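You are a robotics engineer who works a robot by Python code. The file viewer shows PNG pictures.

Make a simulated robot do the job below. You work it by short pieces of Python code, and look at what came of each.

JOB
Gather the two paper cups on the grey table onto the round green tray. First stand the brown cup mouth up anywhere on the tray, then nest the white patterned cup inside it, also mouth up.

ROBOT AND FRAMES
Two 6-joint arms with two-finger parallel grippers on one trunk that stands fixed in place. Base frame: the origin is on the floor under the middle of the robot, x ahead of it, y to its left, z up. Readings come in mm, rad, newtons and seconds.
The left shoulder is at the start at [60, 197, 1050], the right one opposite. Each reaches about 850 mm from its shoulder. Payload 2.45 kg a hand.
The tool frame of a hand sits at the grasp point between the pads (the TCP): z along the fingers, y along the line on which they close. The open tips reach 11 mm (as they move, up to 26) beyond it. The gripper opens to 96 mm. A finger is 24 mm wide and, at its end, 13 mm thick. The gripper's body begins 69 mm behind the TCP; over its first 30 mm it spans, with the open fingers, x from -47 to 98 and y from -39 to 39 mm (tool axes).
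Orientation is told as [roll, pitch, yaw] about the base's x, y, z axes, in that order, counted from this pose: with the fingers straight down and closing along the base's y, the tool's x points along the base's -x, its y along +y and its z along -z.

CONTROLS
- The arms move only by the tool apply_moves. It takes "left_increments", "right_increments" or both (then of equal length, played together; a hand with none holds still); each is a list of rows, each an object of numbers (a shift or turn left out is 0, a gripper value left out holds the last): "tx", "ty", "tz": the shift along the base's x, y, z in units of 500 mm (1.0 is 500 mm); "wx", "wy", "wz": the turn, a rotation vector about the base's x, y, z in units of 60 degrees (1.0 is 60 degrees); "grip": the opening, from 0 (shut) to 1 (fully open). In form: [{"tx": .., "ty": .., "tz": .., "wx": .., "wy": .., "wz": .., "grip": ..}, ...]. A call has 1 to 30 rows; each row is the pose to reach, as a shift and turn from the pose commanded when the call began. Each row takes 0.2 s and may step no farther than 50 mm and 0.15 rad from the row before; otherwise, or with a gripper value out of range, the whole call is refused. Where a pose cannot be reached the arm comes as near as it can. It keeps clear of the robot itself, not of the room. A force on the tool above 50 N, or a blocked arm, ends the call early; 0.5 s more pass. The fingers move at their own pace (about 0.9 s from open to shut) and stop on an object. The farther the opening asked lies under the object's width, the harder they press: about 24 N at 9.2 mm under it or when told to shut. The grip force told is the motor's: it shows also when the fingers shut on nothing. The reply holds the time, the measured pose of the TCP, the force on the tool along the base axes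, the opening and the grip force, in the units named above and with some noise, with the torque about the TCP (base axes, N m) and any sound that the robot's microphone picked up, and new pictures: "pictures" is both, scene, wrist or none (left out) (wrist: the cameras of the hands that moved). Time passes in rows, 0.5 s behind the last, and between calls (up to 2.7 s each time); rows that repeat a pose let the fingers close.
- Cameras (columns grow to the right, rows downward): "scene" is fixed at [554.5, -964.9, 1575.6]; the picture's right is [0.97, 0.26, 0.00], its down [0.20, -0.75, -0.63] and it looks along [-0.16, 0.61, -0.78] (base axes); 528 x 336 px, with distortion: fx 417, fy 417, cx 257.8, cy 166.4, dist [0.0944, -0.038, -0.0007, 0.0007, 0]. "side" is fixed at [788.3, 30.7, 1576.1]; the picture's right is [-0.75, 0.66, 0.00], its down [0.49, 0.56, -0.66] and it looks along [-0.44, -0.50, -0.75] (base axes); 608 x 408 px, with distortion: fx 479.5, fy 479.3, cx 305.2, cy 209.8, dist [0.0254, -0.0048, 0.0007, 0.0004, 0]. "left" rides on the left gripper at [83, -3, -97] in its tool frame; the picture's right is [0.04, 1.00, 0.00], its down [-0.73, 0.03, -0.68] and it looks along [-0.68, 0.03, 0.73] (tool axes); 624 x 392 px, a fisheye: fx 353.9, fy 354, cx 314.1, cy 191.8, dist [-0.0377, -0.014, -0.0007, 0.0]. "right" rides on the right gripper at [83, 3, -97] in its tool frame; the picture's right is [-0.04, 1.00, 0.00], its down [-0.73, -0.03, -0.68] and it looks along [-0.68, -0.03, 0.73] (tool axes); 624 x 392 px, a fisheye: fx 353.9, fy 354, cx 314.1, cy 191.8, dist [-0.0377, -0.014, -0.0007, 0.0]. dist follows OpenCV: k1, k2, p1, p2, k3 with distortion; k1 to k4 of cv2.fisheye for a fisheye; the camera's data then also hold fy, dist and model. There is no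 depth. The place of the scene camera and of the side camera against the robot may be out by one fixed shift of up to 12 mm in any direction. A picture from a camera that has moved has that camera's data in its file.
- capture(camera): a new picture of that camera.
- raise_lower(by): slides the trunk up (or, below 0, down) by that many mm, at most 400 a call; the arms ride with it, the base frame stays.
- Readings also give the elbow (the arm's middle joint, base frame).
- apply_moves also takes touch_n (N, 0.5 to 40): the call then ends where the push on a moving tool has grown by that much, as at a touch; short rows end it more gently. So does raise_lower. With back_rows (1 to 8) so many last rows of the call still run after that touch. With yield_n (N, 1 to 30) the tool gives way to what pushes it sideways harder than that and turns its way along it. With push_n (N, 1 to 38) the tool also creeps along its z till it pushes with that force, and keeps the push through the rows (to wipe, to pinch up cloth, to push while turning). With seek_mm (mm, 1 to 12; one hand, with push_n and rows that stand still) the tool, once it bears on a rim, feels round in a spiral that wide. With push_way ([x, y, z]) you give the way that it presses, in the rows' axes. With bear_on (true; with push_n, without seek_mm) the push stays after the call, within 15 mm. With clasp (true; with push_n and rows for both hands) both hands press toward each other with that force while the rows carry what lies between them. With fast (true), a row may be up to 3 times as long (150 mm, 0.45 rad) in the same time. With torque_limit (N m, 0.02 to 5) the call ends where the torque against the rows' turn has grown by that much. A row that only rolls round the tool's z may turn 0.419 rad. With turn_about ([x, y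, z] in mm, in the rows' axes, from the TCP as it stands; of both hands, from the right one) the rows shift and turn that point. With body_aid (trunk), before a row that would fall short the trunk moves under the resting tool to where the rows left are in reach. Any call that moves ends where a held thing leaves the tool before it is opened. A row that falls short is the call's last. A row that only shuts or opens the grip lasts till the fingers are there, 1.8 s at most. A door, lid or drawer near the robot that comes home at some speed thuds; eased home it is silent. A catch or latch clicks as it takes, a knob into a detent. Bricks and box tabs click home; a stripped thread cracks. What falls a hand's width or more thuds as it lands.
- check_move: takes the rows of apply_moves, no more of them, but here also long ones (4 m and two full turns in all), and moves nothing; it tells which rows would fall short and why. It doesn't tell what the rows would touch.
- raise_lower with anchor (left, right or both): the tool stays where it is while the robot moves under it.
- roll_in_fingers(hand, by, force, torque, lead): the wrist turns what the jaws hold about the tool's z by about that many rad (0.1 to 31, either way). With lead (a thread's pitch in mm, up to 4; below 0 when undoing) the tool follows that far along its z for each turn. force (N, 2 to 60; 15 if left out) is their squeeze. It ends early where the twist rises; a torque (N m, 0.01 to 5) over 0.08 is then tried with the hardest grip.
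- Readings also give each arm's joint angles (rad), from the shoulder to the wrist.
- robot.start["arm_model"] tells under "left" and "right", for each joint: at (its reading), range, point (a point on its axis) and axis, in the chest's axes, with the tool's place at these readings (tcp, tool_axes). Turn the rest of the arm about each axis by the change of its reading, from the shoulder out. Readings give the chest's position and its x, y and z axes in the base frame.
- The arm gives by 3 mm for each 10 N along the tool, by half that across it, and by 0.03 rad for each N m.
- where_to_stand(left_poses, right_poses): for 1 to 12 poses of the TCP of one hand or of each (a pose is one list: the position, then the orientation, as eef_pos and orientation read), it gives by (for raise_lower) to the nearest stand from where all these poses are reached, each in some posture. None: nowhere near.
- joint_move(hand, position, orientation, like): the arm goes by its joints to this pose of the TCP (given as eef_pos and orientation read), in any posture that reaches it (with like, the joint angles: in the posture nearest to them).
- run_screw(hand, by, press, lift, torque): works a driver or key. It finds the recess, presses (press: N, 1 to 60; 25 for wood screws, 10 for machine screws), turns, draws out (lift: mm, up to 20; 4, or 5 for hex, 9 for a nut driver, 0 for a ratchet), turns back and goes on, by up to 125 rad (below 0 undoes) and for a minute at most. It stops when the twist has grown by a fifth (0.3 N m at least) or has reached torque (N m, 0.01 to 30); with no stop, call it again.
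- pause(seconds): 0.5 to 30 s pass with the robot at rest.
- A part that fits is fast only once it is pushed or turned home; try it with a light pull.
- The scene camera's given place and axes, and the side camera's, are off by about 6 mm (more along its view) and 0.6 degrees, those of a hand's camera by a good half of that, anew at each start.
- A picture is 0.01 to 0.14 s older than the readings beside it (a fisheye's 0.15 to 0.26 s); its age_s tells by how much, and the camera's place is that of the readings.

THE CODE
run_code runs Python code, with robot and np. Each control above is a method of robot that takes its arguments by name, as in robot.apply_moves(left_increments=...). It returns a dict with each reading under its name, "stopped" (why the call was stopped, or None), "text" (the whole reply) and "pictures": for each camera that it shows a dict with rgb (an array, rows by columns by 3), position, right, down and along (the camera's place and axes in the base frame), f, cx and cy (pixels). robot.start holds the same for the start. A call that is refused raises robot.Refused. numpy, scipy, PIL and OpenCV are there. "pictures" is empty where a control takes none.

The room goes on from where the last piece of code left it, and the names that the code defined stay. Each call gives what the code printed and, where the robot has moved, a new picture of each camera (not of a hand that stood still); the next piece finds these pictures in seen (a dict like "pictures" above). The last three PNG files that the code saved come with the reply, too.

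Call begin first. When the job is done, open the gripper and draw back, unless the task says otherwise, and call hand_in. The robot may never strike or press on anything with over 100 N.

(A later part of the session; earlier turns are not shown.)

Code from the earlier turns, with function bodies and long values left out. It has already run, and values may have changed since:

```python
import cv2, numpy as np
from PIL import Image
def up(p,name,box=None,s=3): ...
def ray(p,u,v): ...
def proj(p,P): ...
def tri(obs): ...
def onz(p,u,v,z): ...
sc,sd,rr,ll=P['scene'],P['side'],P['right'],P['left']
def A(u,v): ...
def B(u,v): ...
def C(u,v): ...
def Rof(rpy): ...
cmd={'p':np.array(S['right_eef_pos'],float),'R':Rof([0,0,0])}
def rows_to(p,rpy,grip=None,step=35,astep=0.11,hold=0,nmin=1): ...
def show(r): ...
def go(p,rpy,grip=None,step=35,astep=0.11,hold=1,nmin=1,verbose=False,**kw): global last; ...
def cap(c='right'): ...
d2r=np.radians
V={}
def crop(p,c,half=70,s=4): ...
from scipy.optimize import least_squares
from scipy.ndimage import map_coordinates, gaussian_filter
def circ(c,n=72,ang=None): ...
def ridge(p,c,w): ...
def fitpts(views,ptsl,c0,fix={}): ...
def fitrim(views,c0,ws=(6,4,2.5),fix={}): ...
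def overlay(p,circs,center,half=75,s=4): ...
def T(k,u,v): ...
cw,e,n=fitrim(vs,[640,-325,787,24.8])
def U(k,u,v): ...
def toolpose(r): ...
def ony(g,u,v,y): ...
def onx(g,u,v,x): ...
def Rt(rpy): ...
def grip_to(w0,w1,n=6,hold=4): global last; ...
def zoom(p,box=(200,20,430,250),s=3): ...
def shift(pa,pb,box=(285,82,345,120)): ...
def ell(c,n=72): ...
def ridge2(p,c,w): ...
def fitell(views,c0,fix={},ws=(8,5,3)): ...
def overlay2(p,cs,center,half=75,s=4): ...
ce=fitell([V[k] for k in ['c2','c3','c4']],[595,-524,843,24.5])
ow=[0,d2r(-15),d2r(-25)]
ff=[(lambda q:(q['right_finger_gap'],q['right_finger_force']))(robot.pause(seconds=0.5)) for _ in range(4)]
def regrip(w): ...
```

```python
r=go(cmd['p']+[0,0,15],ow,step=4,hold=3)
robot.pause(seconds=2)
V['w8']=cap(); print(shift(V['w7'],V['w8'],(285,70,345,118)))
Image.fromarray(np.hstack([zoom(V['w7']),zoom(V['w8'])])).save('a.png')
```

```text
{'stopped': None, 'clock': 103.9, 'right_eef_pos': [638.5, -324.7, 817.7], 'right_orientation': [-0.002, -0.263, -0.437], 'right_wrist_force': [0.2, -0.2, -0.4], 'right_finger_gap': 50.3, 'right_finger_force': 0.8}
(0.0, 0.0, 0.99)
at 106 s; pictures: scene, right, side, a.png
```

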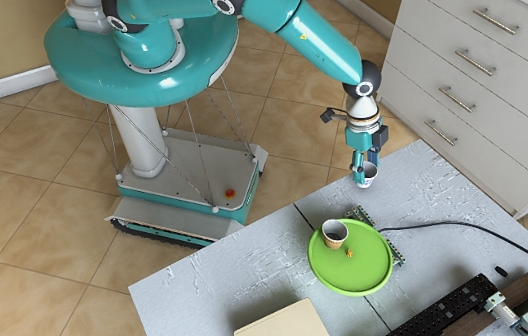

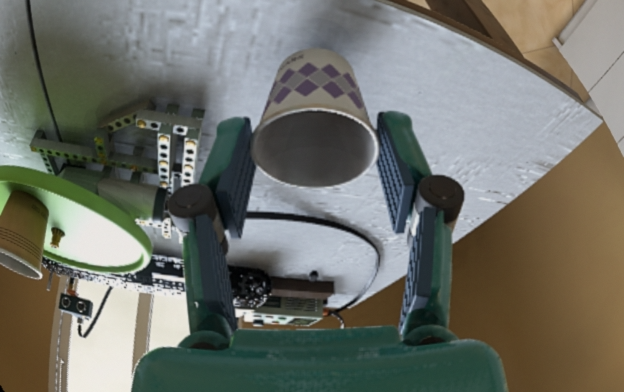

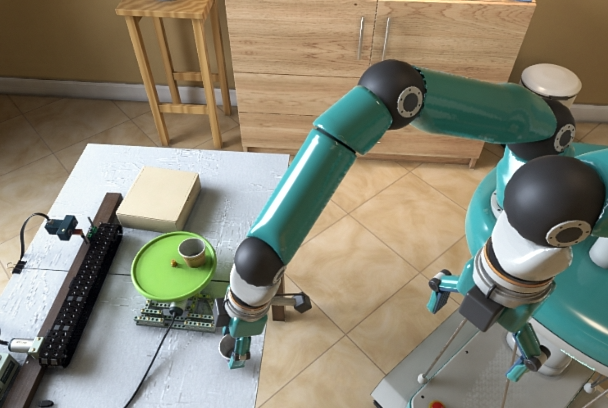

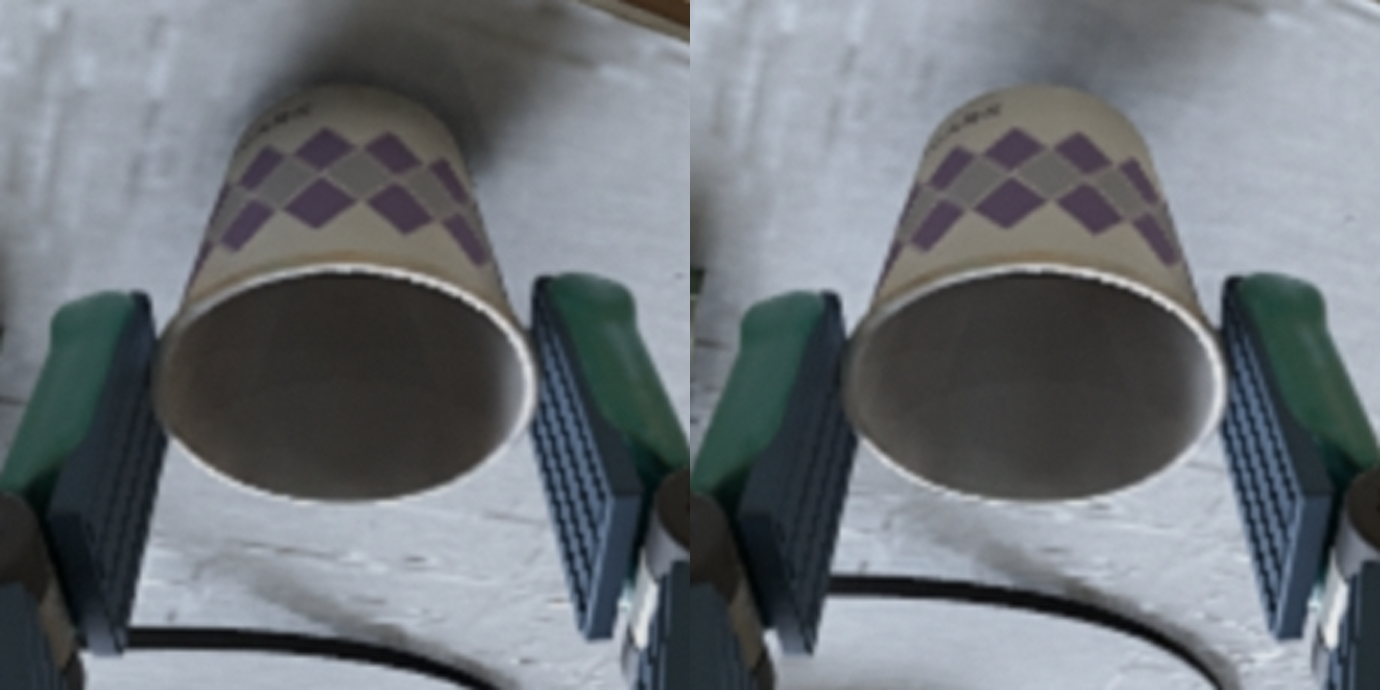

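```python
on=[0,d2r(-15),d2r(-33)]
go([cmd['p'][0]-10,cmd['p'][1]-10,930],ow,step=12,hold=0)
bc=np.array([593.2,-525.2,842.9])
offw=np.array([0,0.5,16.5])
tn=bc-Rt(on)@offw   # TCP where the two rims would coincide
print(tn)
side=Rt(on)[:,1]
r=go(tn+[0,0,70]+50*side,on,step=12,hold=4)
V['n1']=cap(); print(shift(V['w8'],V['n1'],(285,70,345,118)))
c=fitell([V['n1']],ce,fix={2:842.9})
Image.fromarray(overlay2(V['n1'],[c],c[:3]+[0,0,20]+20*side,130,3)).save('a.png')
```

```text
{'stopped': None, 'clock': 108.3, 'right_eef_pos': [627.0, -332.6, 930.7], 'right_orientation': [-0.002, -0.263, -0.437], 'right_wrist_force': [-0.3, 1.2, 0.1], 'right_finger_gap': 50.3, 'right_finger_force': 0.5}
[ 589.34612588 -523.29344653  858.83777613]
{'stopped': None, 'clock': 111.8, 'right_eef_pos': [616.1, -480.9, 929.1], 'right_orientation': [-0.002, -0.26, -0.577], 'right_wrist_force': [-0.2, -0.1, 0.3], 'right_finger_gap': 50.3, 'right_finger_force': 0.6}
(0.0, 0.25, 0.99)
[ 593.05 -525.49  842.9    23.64    0.34   -0.95] oval amp 1.01 long axis -35 deg err 0.06 [72]
at 112 s; pictures: scene, right, side, a.png
```

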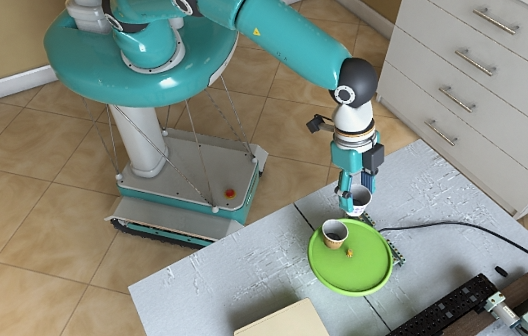

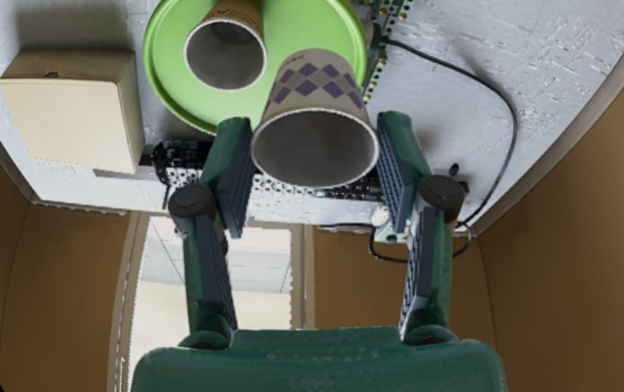

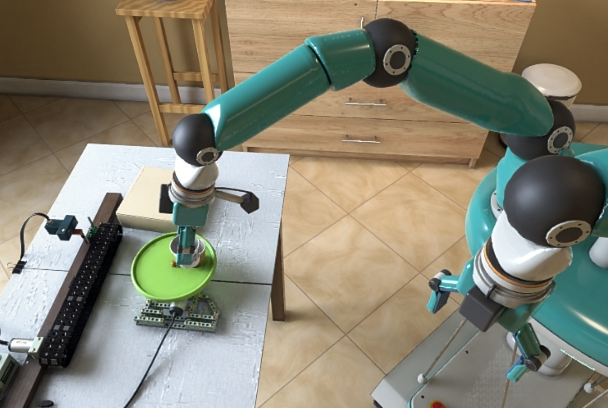

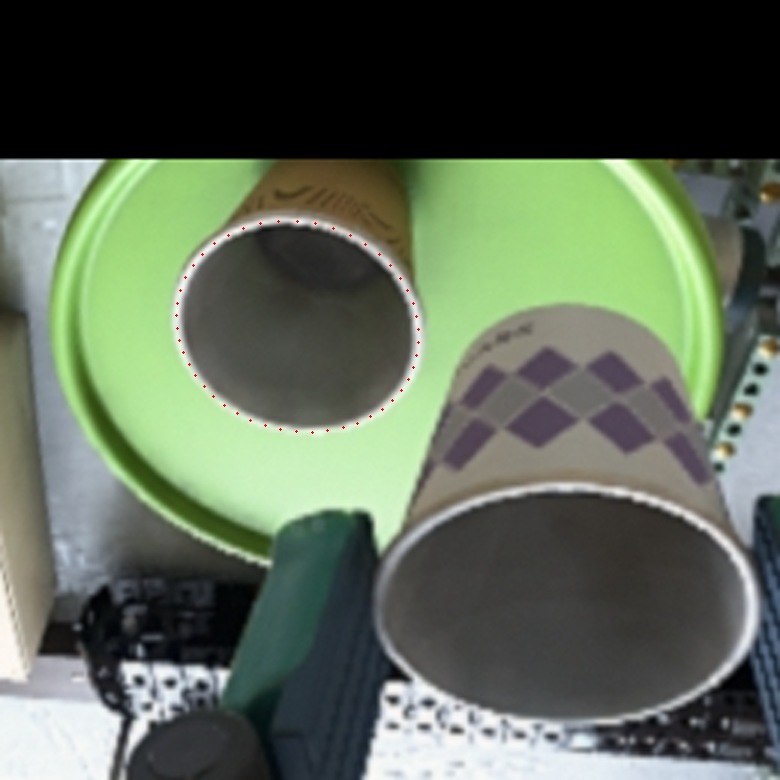

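```python
p=V['n1']; t,R=toolpose(r)
g=t+R@offw
cwr=fitell([p],[*g,24.75],fix={3:24.7,4:0,5:0}); print('rim in tool',R.T@(cwr[:3]-t))
# base silhouette from the crop
_,(u0,v0)=crop(p,c[:3]+[0,0,20]+20*side,130,3)
pts=[((u+.5)/3-.5+u0,(v+.5)/3-.5+v0) for u,v in [(462,360),(485,332),(520,311),(567,303),(615,311),(652,334),(675,365)]]
cbase,e=fitpts([p],[pts],[cwr[0],cwr[1],cwr[2]-50,17.7],fix={3:17.7}); print('base',cbase,e,cbase[:3]-cwr[:3])
cbase,e=fitpts([p],[pts],[cwr[0],cwr[1],cwr[2]-50,17.7],fix={2:cwr[2]-49.5}); print('base',cbase,e,cbase[:3]-cwr[:3])
r=go(tn+[0,0,66],on,step=8,hold=2)
r=go(tn+[0,0,54],on,step=4,hold=4)
V['n2']=cap()
Image.fromarray(zoom(V['n2'],(200,0,430,200),4)).save('a.png')
```

```text
[ 619.65 -484.98  913.01   24.7     0.      0.  ] oval amp 0.00 long axis 0 deg err 0.11 [72]
rim in tool [-0.89113171 -1.44583132 16.88615029]
base [ 618.83785618 -483.65362024  867.35478103   17.7       ] 0.07120400936011606 [ -0.81442101   1.32393471 -45.6585323 ]
base [ 621.40883641 -485.42421475  863.51331333   18.21045931] 0.07266472305863303 [  1.75655922  -0.44665981 -49.5       ]
{'stopped': None, 'clock': 113.8, 'right_eef_pos': [587.8, -521.8, 925.6], 'right_orientation': [-0.001, -0.26, -0.577], 'right_wrist_force': [-0.3, 0.5, -0.8], 'right_finger_gap': 50.3, 'right_finger_force': 1.0}
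{'stopped': None, 'clock': 115.6, 'right_eef_pos': [588.6, -521.8, 912.8], 'right_orientation': [-0.002, -0.262, -0.577], 'right_wrist_force': [-0.4, 0.1, -0.3], 'right_finger_gap': 50.3, 'right_finger_force': 0.6}
at 116 s; pictures: scene, right, side, a.png
```

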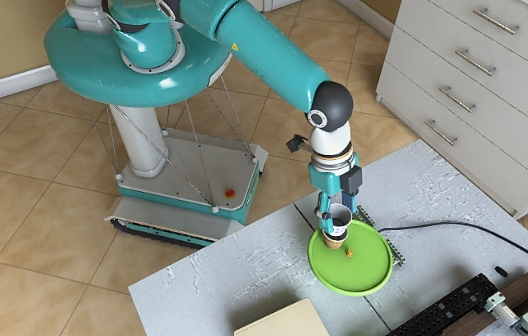

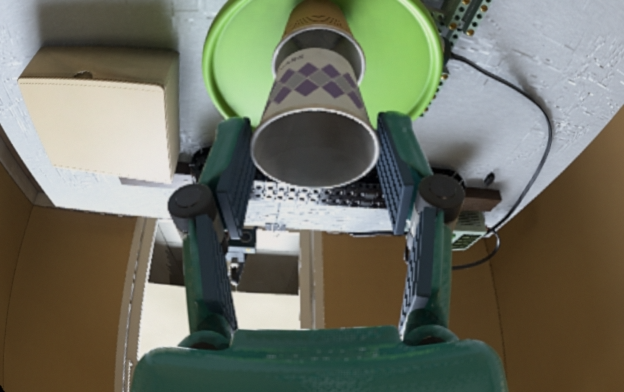

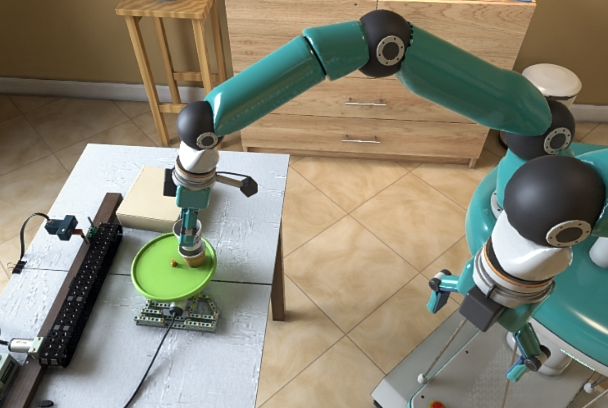

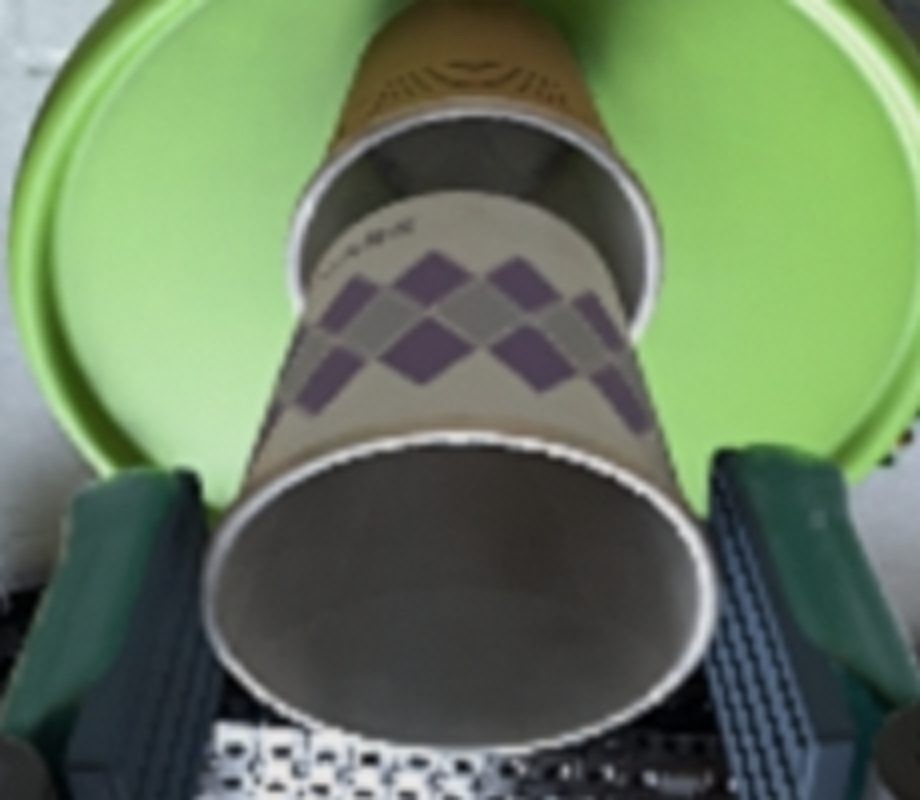

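```python
fw=np.array([np.cos(d2r(-33)),np.sin(d2r(-33)),0]); side=np.array([-fw[1],fw[0],0])
def both(p,r,back=0.15):
    t,R=toolpose(r); g=t+R@offw
    w=fitell([p],[*g,24.75],fix={3:24.7,4:0,5:0},ws=(6,4,3))
    c=np.array([593.1,-525.4,842.9,23.58,0.36,-0.97])
    a=np.linspace(0,2*np.pi,72,endpoint=False); m=(np.cos(a)*fw[0]+np.sin(a)*fw[1])<back
    for wd in (7,4,3):
        uv=proj(p,ell(c)); tt=np.roll(uv,-1,0)-np.roll(uv,1,0); tt/=np.linalg.norm(tt,axis=1)[:,None]; nn=np.stack([tt[:,1],-tt[:,0]],1)
        gi=p['rgb'].astype(float).min(2); gi=gaussian_filter(gi,0.7)-gaussian_filter(gi,2.2); s=np.arange(-wd,wd+.01,.2); D=[]
        for q,k in zip(uv[m],nn[m]):
            L=q+s[:,None]*k; val=map_coordinates(gi,[L[:,1],L[:,0]],order=3,mode='nearest'); i=val.argmax()
            if 0<i<len(s)-1 and val[i]>6: D.append(ray(p,*L[i])[1])
        D=np.array(D);o=p['position']
        def res(x):
            X=o+D*((x[2]-o[2])/D[:,2])[:,None]; aa=np.arctan2(X[:,1]-x[1],X[:,0]-x[0])
            return np.append(np.hypot(X[:,0]-x[0],X[:,1]-x[1])-(c[3]+c[4]*np.cos(2*aa)+c[5]*np.sin(2*aa)),0.5*(x[2]-842.9))
        c[:3]=least_squares(res,c[:3],loss='soft_l1',f_scale=.4).x
    d=w[:3]-c[:3]; print('brown',c[:3].round(1),'white-brown fw %.1f side %.1f z %.1f'%(d@fw,d@side,d[2]))
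    return w,c
w,c=both(V['n2'],r)
d=w[:3]-c[:3]; d[2]=0
tn2=tn-np.clip(d,-2.5,2.5)
r=go(tn2+[0,0,50],on,step=4,hold=3)
r=go(tn2+[0,0,38],on,step=3,hold=4)
V['n3']=cap(); w,c=both(V['n3'],r,-0.1); print(shift(V['n1'],V['n3'],(285,70,345,118)))
Image.fromarray(np.hstack([zoom(V['n3'],(200,0,430,200),3),overlay2(V['n3'],[w,c],w[:3]-[0,0,25],100,3)])).save('a.png')
```

```text
[ 591.47 -525.69  897.6    24.7     0.      0.  ] oval amp 0.00 long axis 0 deg err 0.16 [72]
brown [ 593.4 -524.2  842. ] white-brown fw -0.8 side -2.3 z 55.6
{'stopped': None, 'clock': 116.6, 'right_eef_pos': [591.1, -522.2, 910.3], 'right_orientation': [-0.002, -0.26, -0.577], 'right_wrist_force': [-0.9, -0.4, 0.6], 'right_finger_gap': 50.3, 'right_finger_force': 1.0}
{'stopped': None, 'clock': 118.3, 'right_eef_pos': [590.3, -522.6, 897.2], 'right_orientation': [-0.002, -0.26, -0.577], 'right_wrist_force': [0.3, -0.5, 0.0], 'right_finger_gap': 50.3, 'right_finger_force': 0.2}
[ 595.12 -525.41  880.71   24.7     0.      0.  ] oval amp 0.00 long axis 0 deg err 0.15 [72]
brown [ 593.8 -524.7  842.3] white-brown fw 1.5 side 0.2 z 38.5
(0.0, 0.0, 1.0)
at 118 s; pictures: scene, right, side, a.png
```

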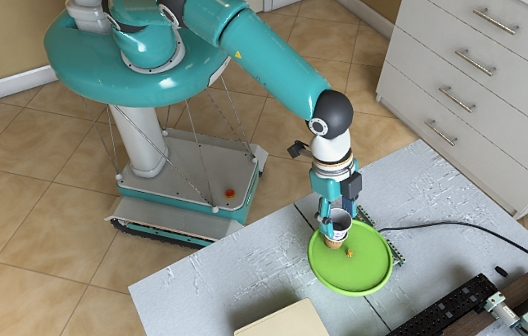

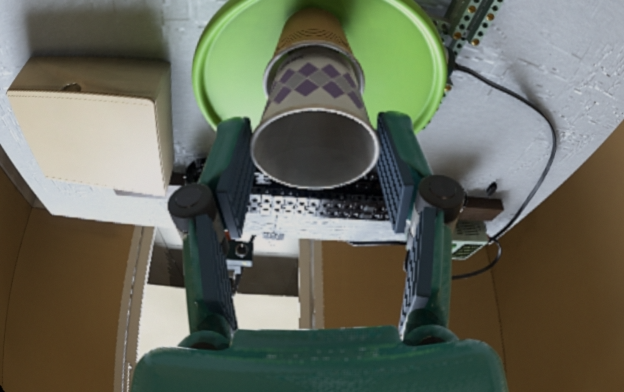

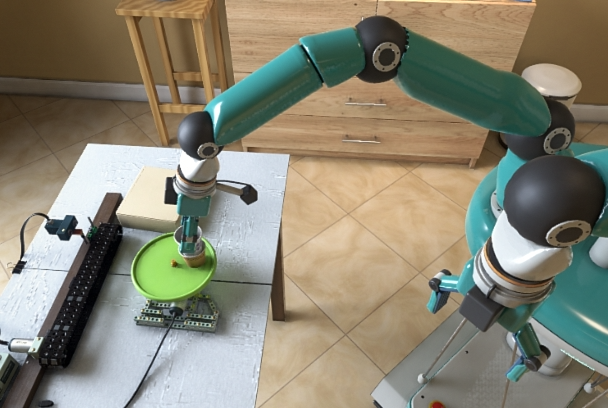

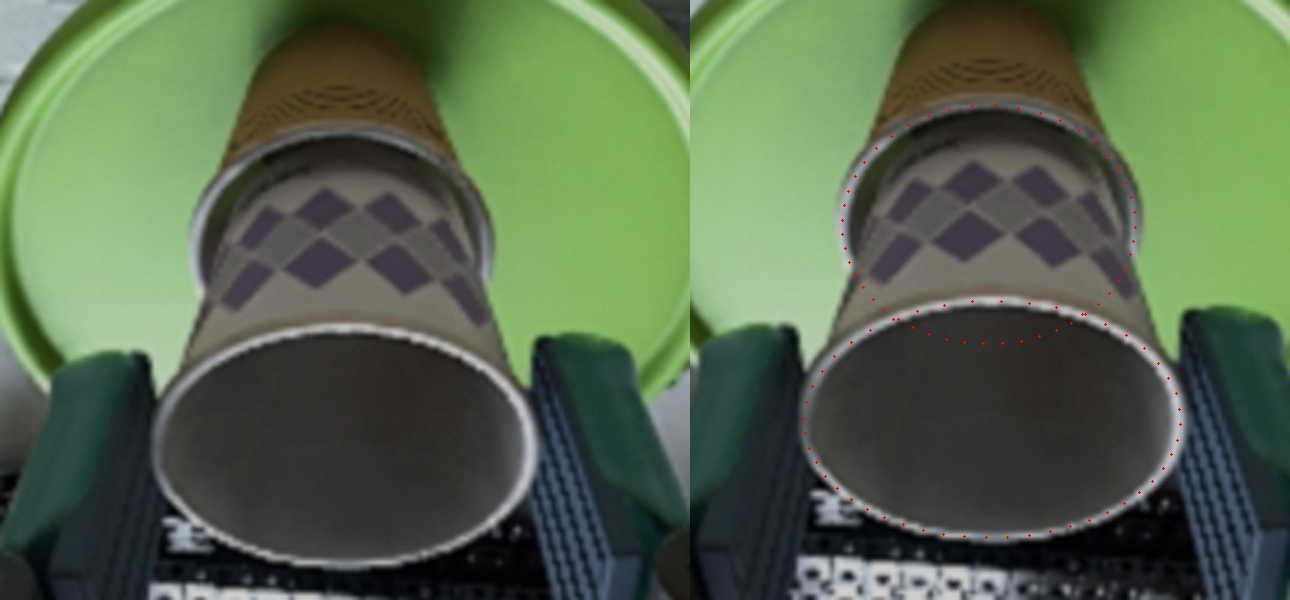

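```python
tn3=tn2-1.0*fw
r=go(tn3+[0,0,27],on,step=2,hold=4)
V['n4']=cap(); w,c=both(V['n4'],r,-0.3); print(shift(V['n1'],V['n4'],(285,80,345,118)))
Image.fromarray(np.hstack([zoom(V['n4'],(200,0,430,200),3),overlay2(V['n4'],[w,c],w[:3]-[0,0,25],100,3)])).save('a.png')
```

```text
{'stopped': None, 'clock': 120.4, 'right_eef_pos': [590.2, -519.4, 885.4], 'right_orientation': [-0.002, -0.262, -0.577], 'right_wrist_force': [0.0, -0.2, 0.0], 'right_finger_gap': 50.3, 'right_finger_force': 0.4}
[ 593.57 -524.76  869.43   24.7     0.      0.  ] oval amp 0.00 long axis 0 deg err 0.14 [71]
brown [ 593.5 -525.2  842. ] white-brown fw -0.1 side 0.4 z 27.4
(0.0, 0.0, 0.99)
at 120 s; pictures: scene, right, side, a.png
```

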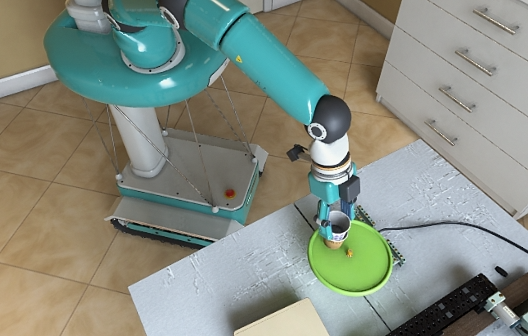

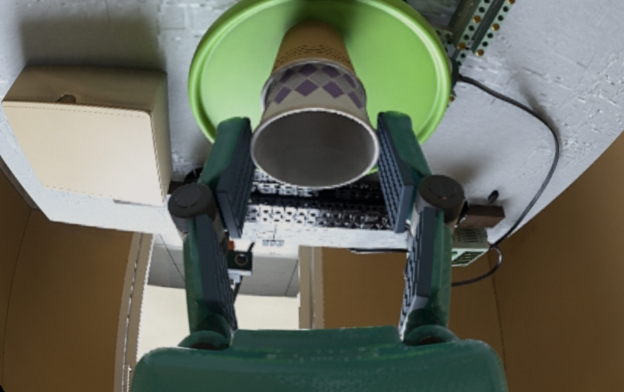

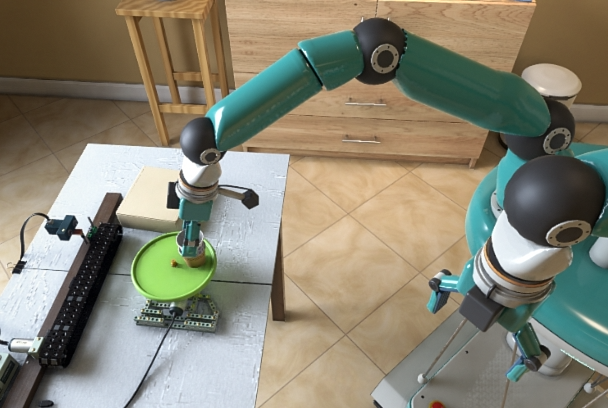

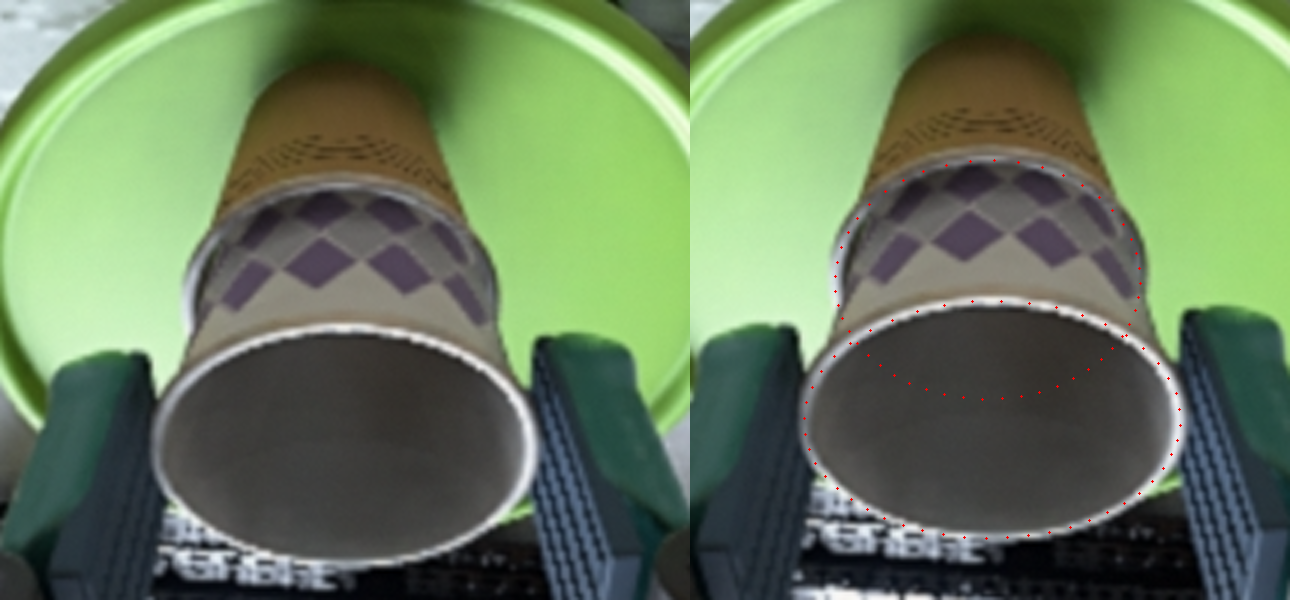

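```python
r=grip_to(50.3,62,n=3,hold=4); print(r['text'])
V['n5']=cap()
w=fitell([V['n5']],[593.5,-525,860,24.7],fix={3:24.7,4:0,5:0},ws=(25,12,6,3))
Image.fromarray(np.hstack([zoom(V['n5'],(200,0,430,200),3),overlay2(V['n5'],[w],w[:3]-[0,0,25],100,3)])).save('a.png')
```

```text
{'stopped': None, 'clock': 122.2, 'right_eef_pos': [590.5, -519.9, 885.7], 'right_orientation': [-0.003, -0.26, -0.577], 'right_wrist_force': [-0.3, 0.2, -0.5], 'right_finger_gap': 62.5, 'right_finger_force': 0.0}
clock: 122.2
left_eef_pos: [476.8, -34.6, 1074.3]
left_orientation: [0.0, 0.002, 0.002]
left_wrist_force: [0.2, 0.4, 0.3]
left_mean force: [-0.06, 0.05, 0.0]
left_wrist_torque: [-0.01, 0.0, 0.05]
left_finger_gap: 96.0
left_finger_force: 0.0
left_joint angles: [-0.628, 0.684, 0.0, 1.302, -0.286, 1.375, 0.717]
left_elbow: [254.3, 145.8, 1319.2]
right_eef_pos: [590.5, -519.9, 885.7]
right_orientation: [-0.003, -0.26, -0.577]
right_wrist_force: [-0.3, 0.2, -0.5]
right_mean force: [-0.1, 0.11, -0.14]
right_wrist_torque: [-0.01, 0.0, 0.01]
right_finger_gap: 62.5
right_finger_force: 0.0
right_joint angles: [0.49, 0.799, 0.0, 1.101, -0.424, 0.845, 0.269]
right_elbow: [297.4, -385.5, 1204.1]
right joints allow a turn about the tool's z of: [2.618, -3.142]
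trunk travel left (down, up): [-525.0, 65.0]
chest position: [0.3, -1.0, 1049.2]
chest axes: [[1.0, 0.0, -0.0007], [0.0, 1.0, 0.0], [0.0007, 0.0, 1.0]]
[ 571.23 -509.43  884.16   24.7     0.      0.  ] oval amp 0.00 long axis 0 deg err 0.52 [40]
at 122 s; pictures: scene, right, side, a.png
```

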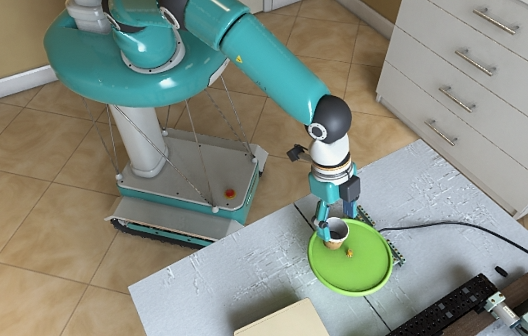

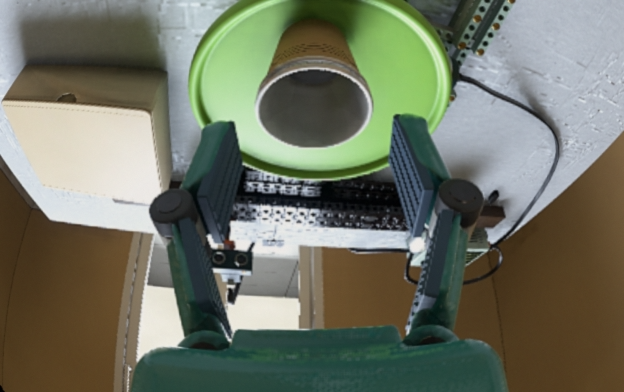

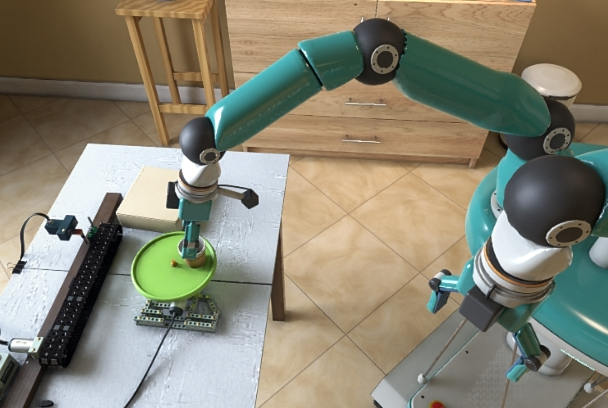

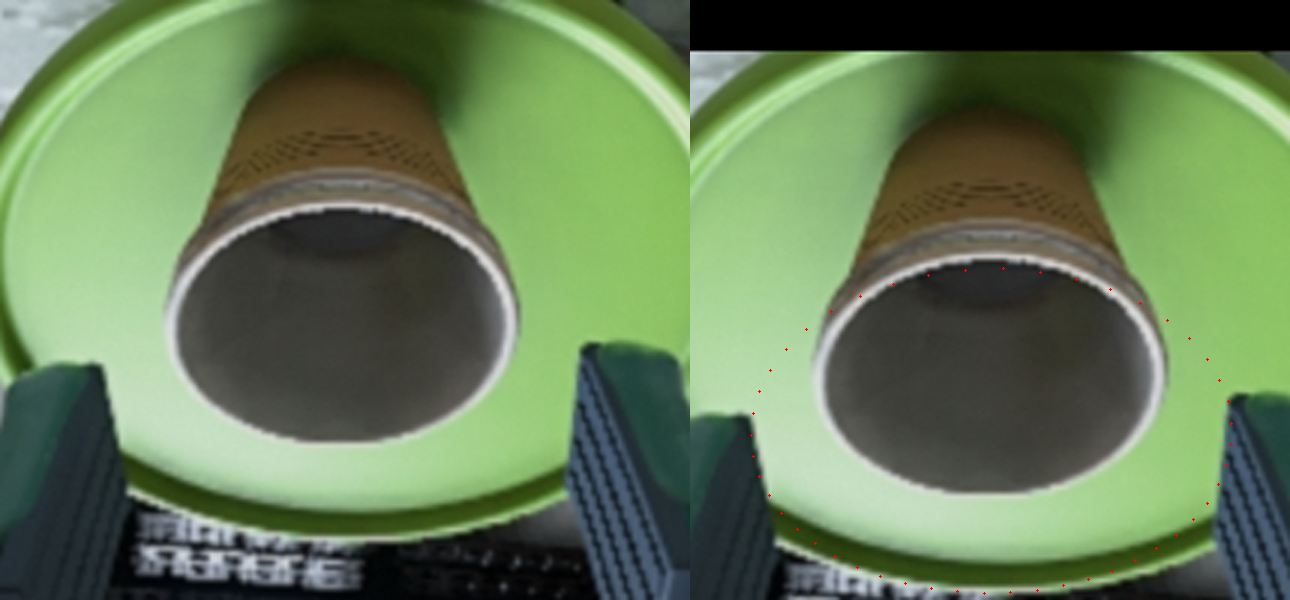

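```python
w=fitell([V['n5']],[593.5,-525,848,24.7],fix={3:24.7},ws=(6,4,3))
go(cmd['p']+[0,0,35],on,step=12,hold=0)
go([520,-478,905],[0,d2r(-25),d2r(-33)],grip=1,step=20,hold=0)
go([520,-478,860],[0,d2r(-35),d2r(-33)],step=20,hold=4)
V['f1']=cap()
w=fitell([V['n5'],V['f1']],w,ws=(4,3))
Image.fromarray(np.hstack([crop(V['f1'],[593,-525,820],75,5)[0],overlay2(V['f1'],[w,[w[0],w[1],842.9,24.75,0,0],[w[0],w[1],793,18,0,0]],[593,-525,820],75,5)])).save('a.png')
```

```text
[ 593.37 -525.27  846.89   24.7    -0.15   -0.14] oval amp 0.21 long axis -69 deg err 0.08 [72]
{'stopped': None, 'clock': 123.3, 'right_eef_pos': [589.9, -522.6, 921.8], 'right_orientation': [-0.003, -0.259, -0.577], 'right_wrist_force': [0.0, 0.2, 0.3], 'right_finger_gap': 62.5, 'right_finger_force': 0.0}
{'stopped': None, 'clock': 124.6, 'right_eef_pos': [519.6, -476.0, 906.9], 'right_orientation': [-0.004, -0.439, -0.575], 'right_wrist_force': [0.1, -0.2, 0.1], 'right_finger_gap': 96.3, 'right_finger_force': 0.0}
{'stopped': None, 'clock': 126.0, 'right_eef_pos': [519.3, -478.3, 859.6], 'right_orientation': [0.002, -0.604, -0.579], 'right_wrist_force': [-0.5, -0.3, -0.3], 'right_finger_gap': 96.3, 'right_finger_force': 0.0}
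[ 592.41 -524.53  848.11   24.34   -0.41   -0.24] oval amp 0.48 long axis -75 deg err 0.28 [72, 72]
at 126 s; pictures: scene, right, side, a.png
```

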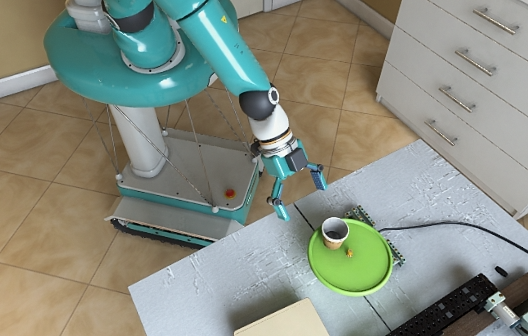

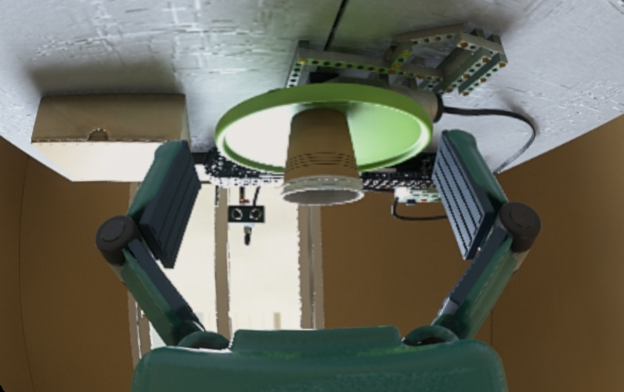

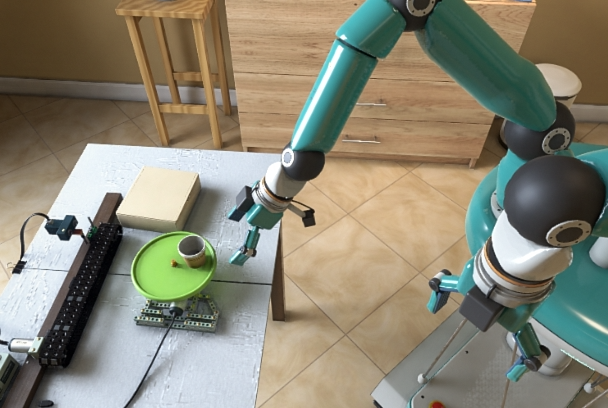

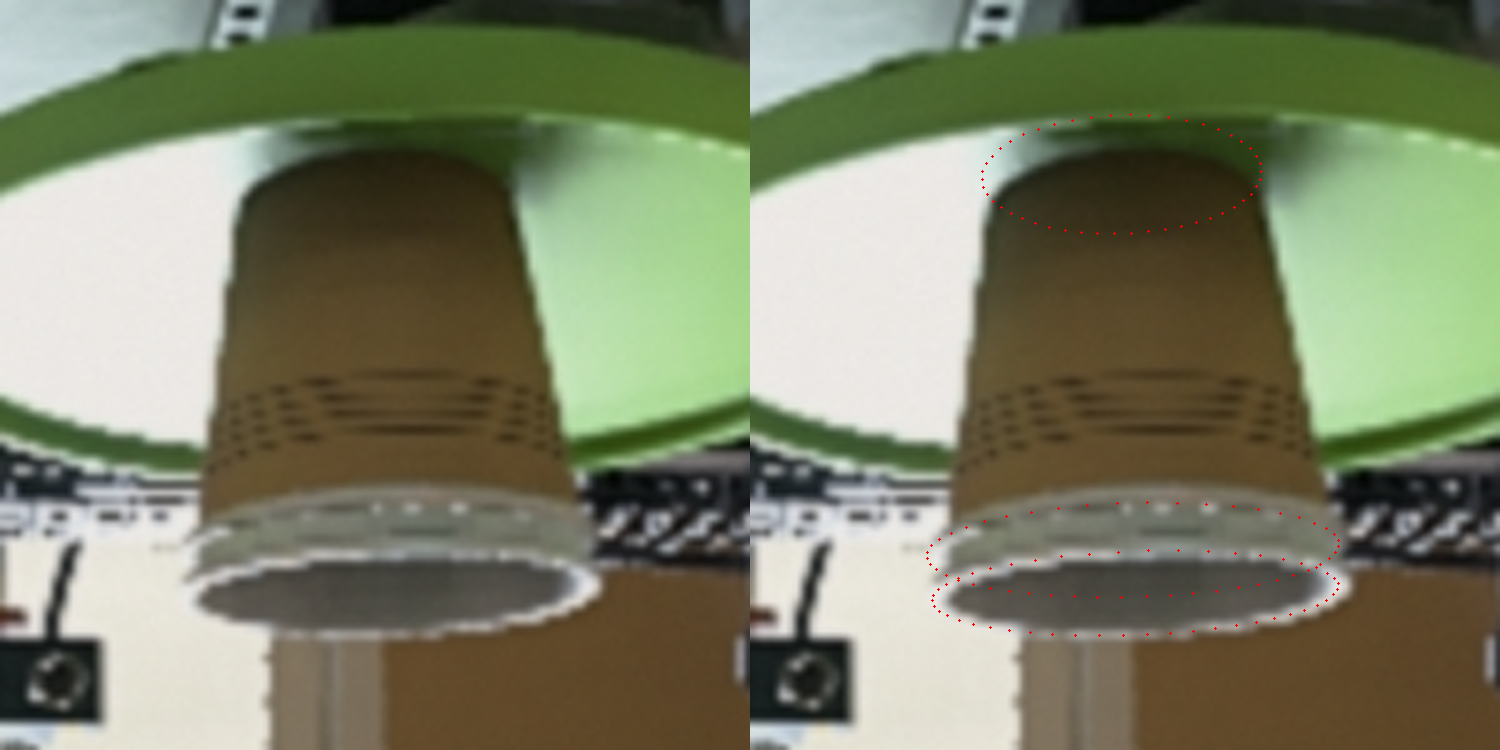

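```python
go([480,-465,950],[0,d2r(-15),d2r(-25)],hold=0)
go([388,-454,1067],[0,0,0],hold=2)
r=robot.pause(seconds=5); show(r)
a=cap('side');b=cap('scene')
Image.fromarray(np.hstack([cv2.resize(x['rgb'][130:408,0:320],None,fx=2.5,fy=2.5,interpolation=cv2.INTER_CUBIC) for x in (sd,a)])).save('a.png')
Image.fromarray(np.hstack([cv2.resize(x['rgb'][130:336,120:528],None,fx=2,fy=2,interpolation=cv2.INTER_CUBIC) for x in (sc,b)])).save('b.png')
```

```text
{'stopped': None, 'clock': 127.5, 'right_eef_pos': [479.0, -465.1, 950.1], 'right_orientation': [0.002, -0.265, -0.434], 'right_wrist_force': [-0.3, -0.3, 0.3], 'right_finger_gap': 96.3, 'right_finger_force': 0.0}
{'stopped': None, 'clock': 129.0, 'right_eef_pos': [387.1, -452.5, 1065.5], 'right_orientation': [0.002, 0.0, 0.002], 'right_wrist_force': [0.1, 0.7, 1.2], 'right_finger_gap': 96.3, 'right_finger_force': 0.0}
{'stopped': None, 'clock': 134.0, 'right_eef_pos': [387.0, -452.5, 1065.6], 'right_orientation': [0.001, 0.0, 0.0], 'right_wrist_force': [-0.3, -0.4, -0.4], 'right_finger_gap': 96.3, 'right_finger_force': 0.1}
at 134 s; pictures: scene, right, side, a.png, b.png
```

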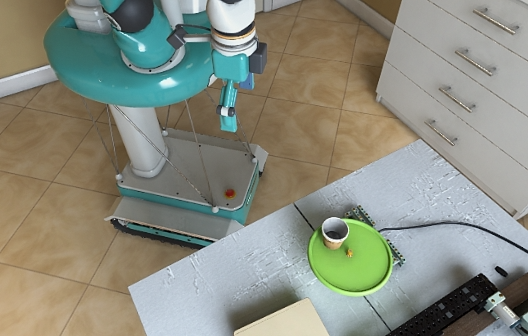

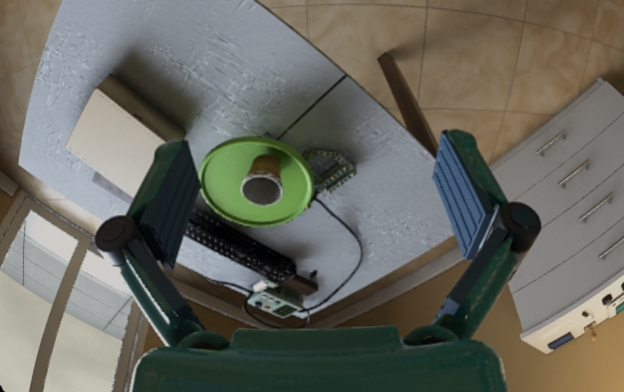

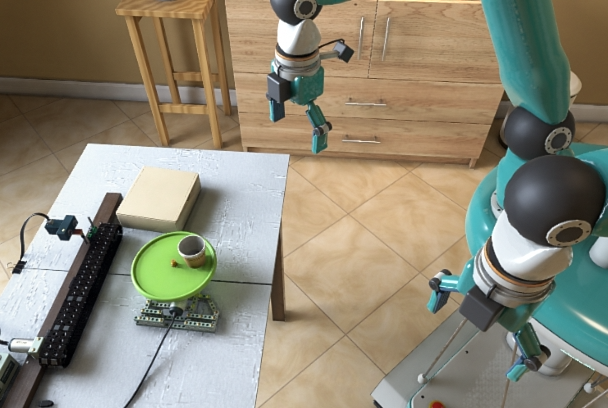

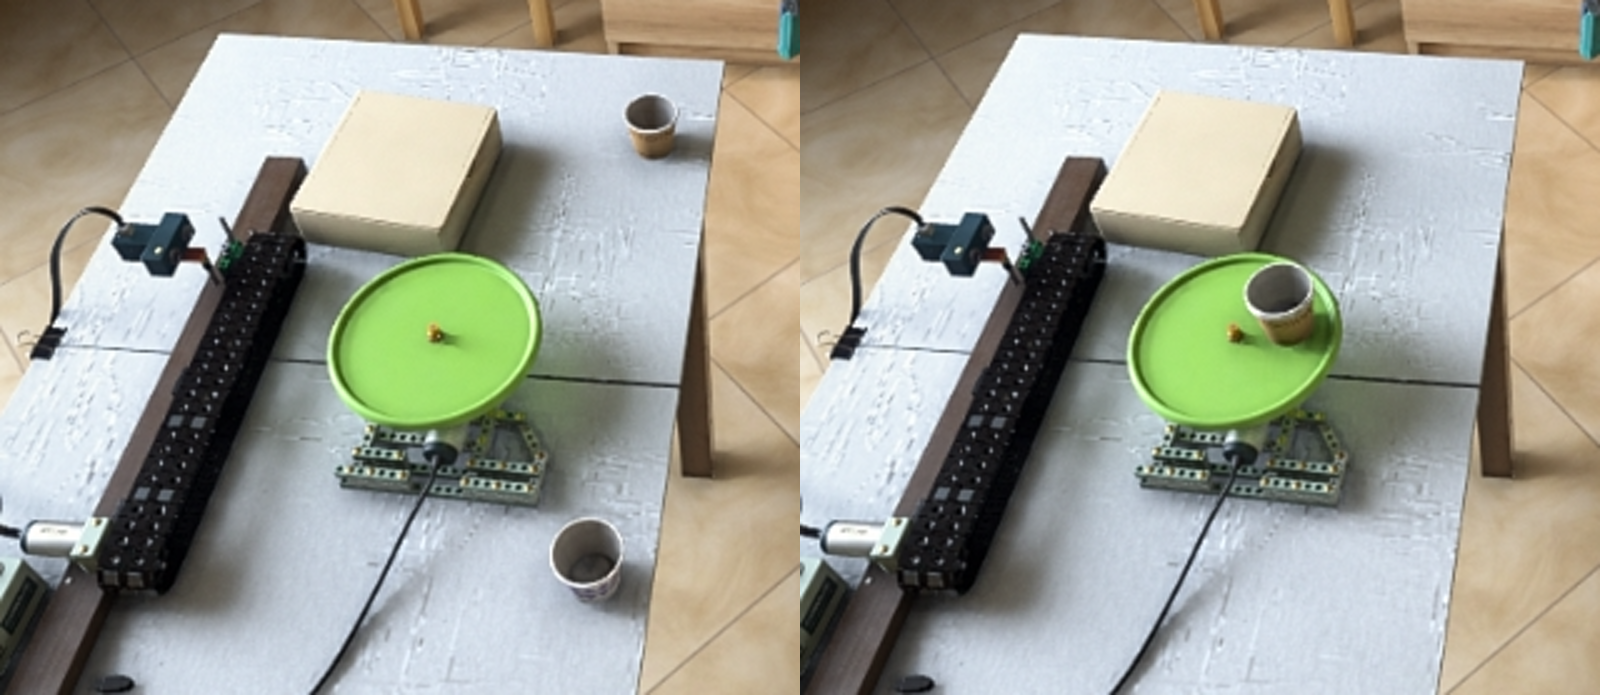

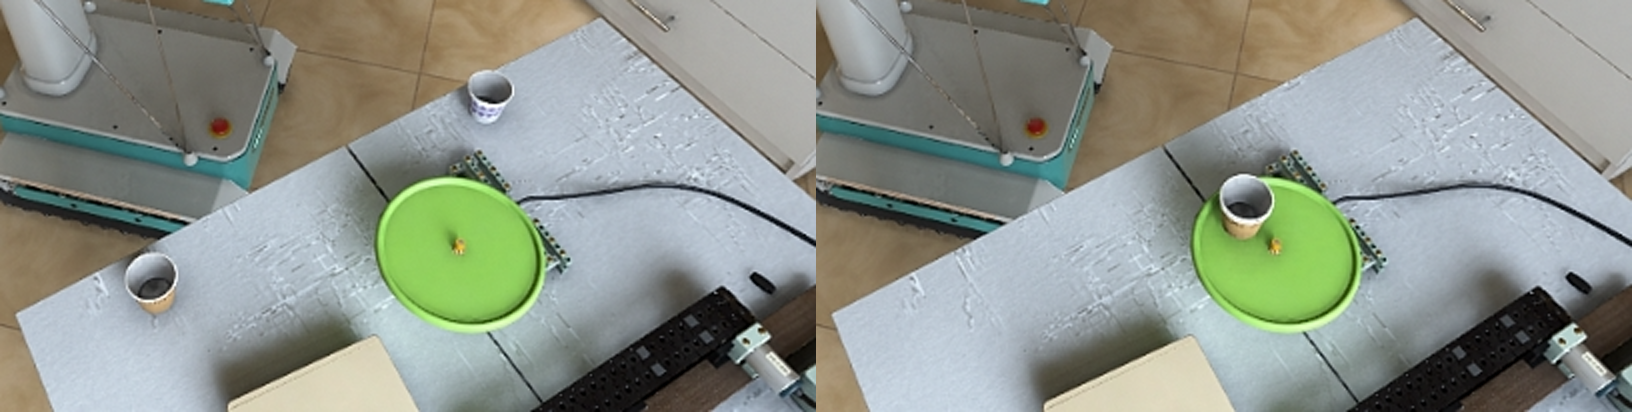

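Request:
hand_in()

```text
Handed in.
```

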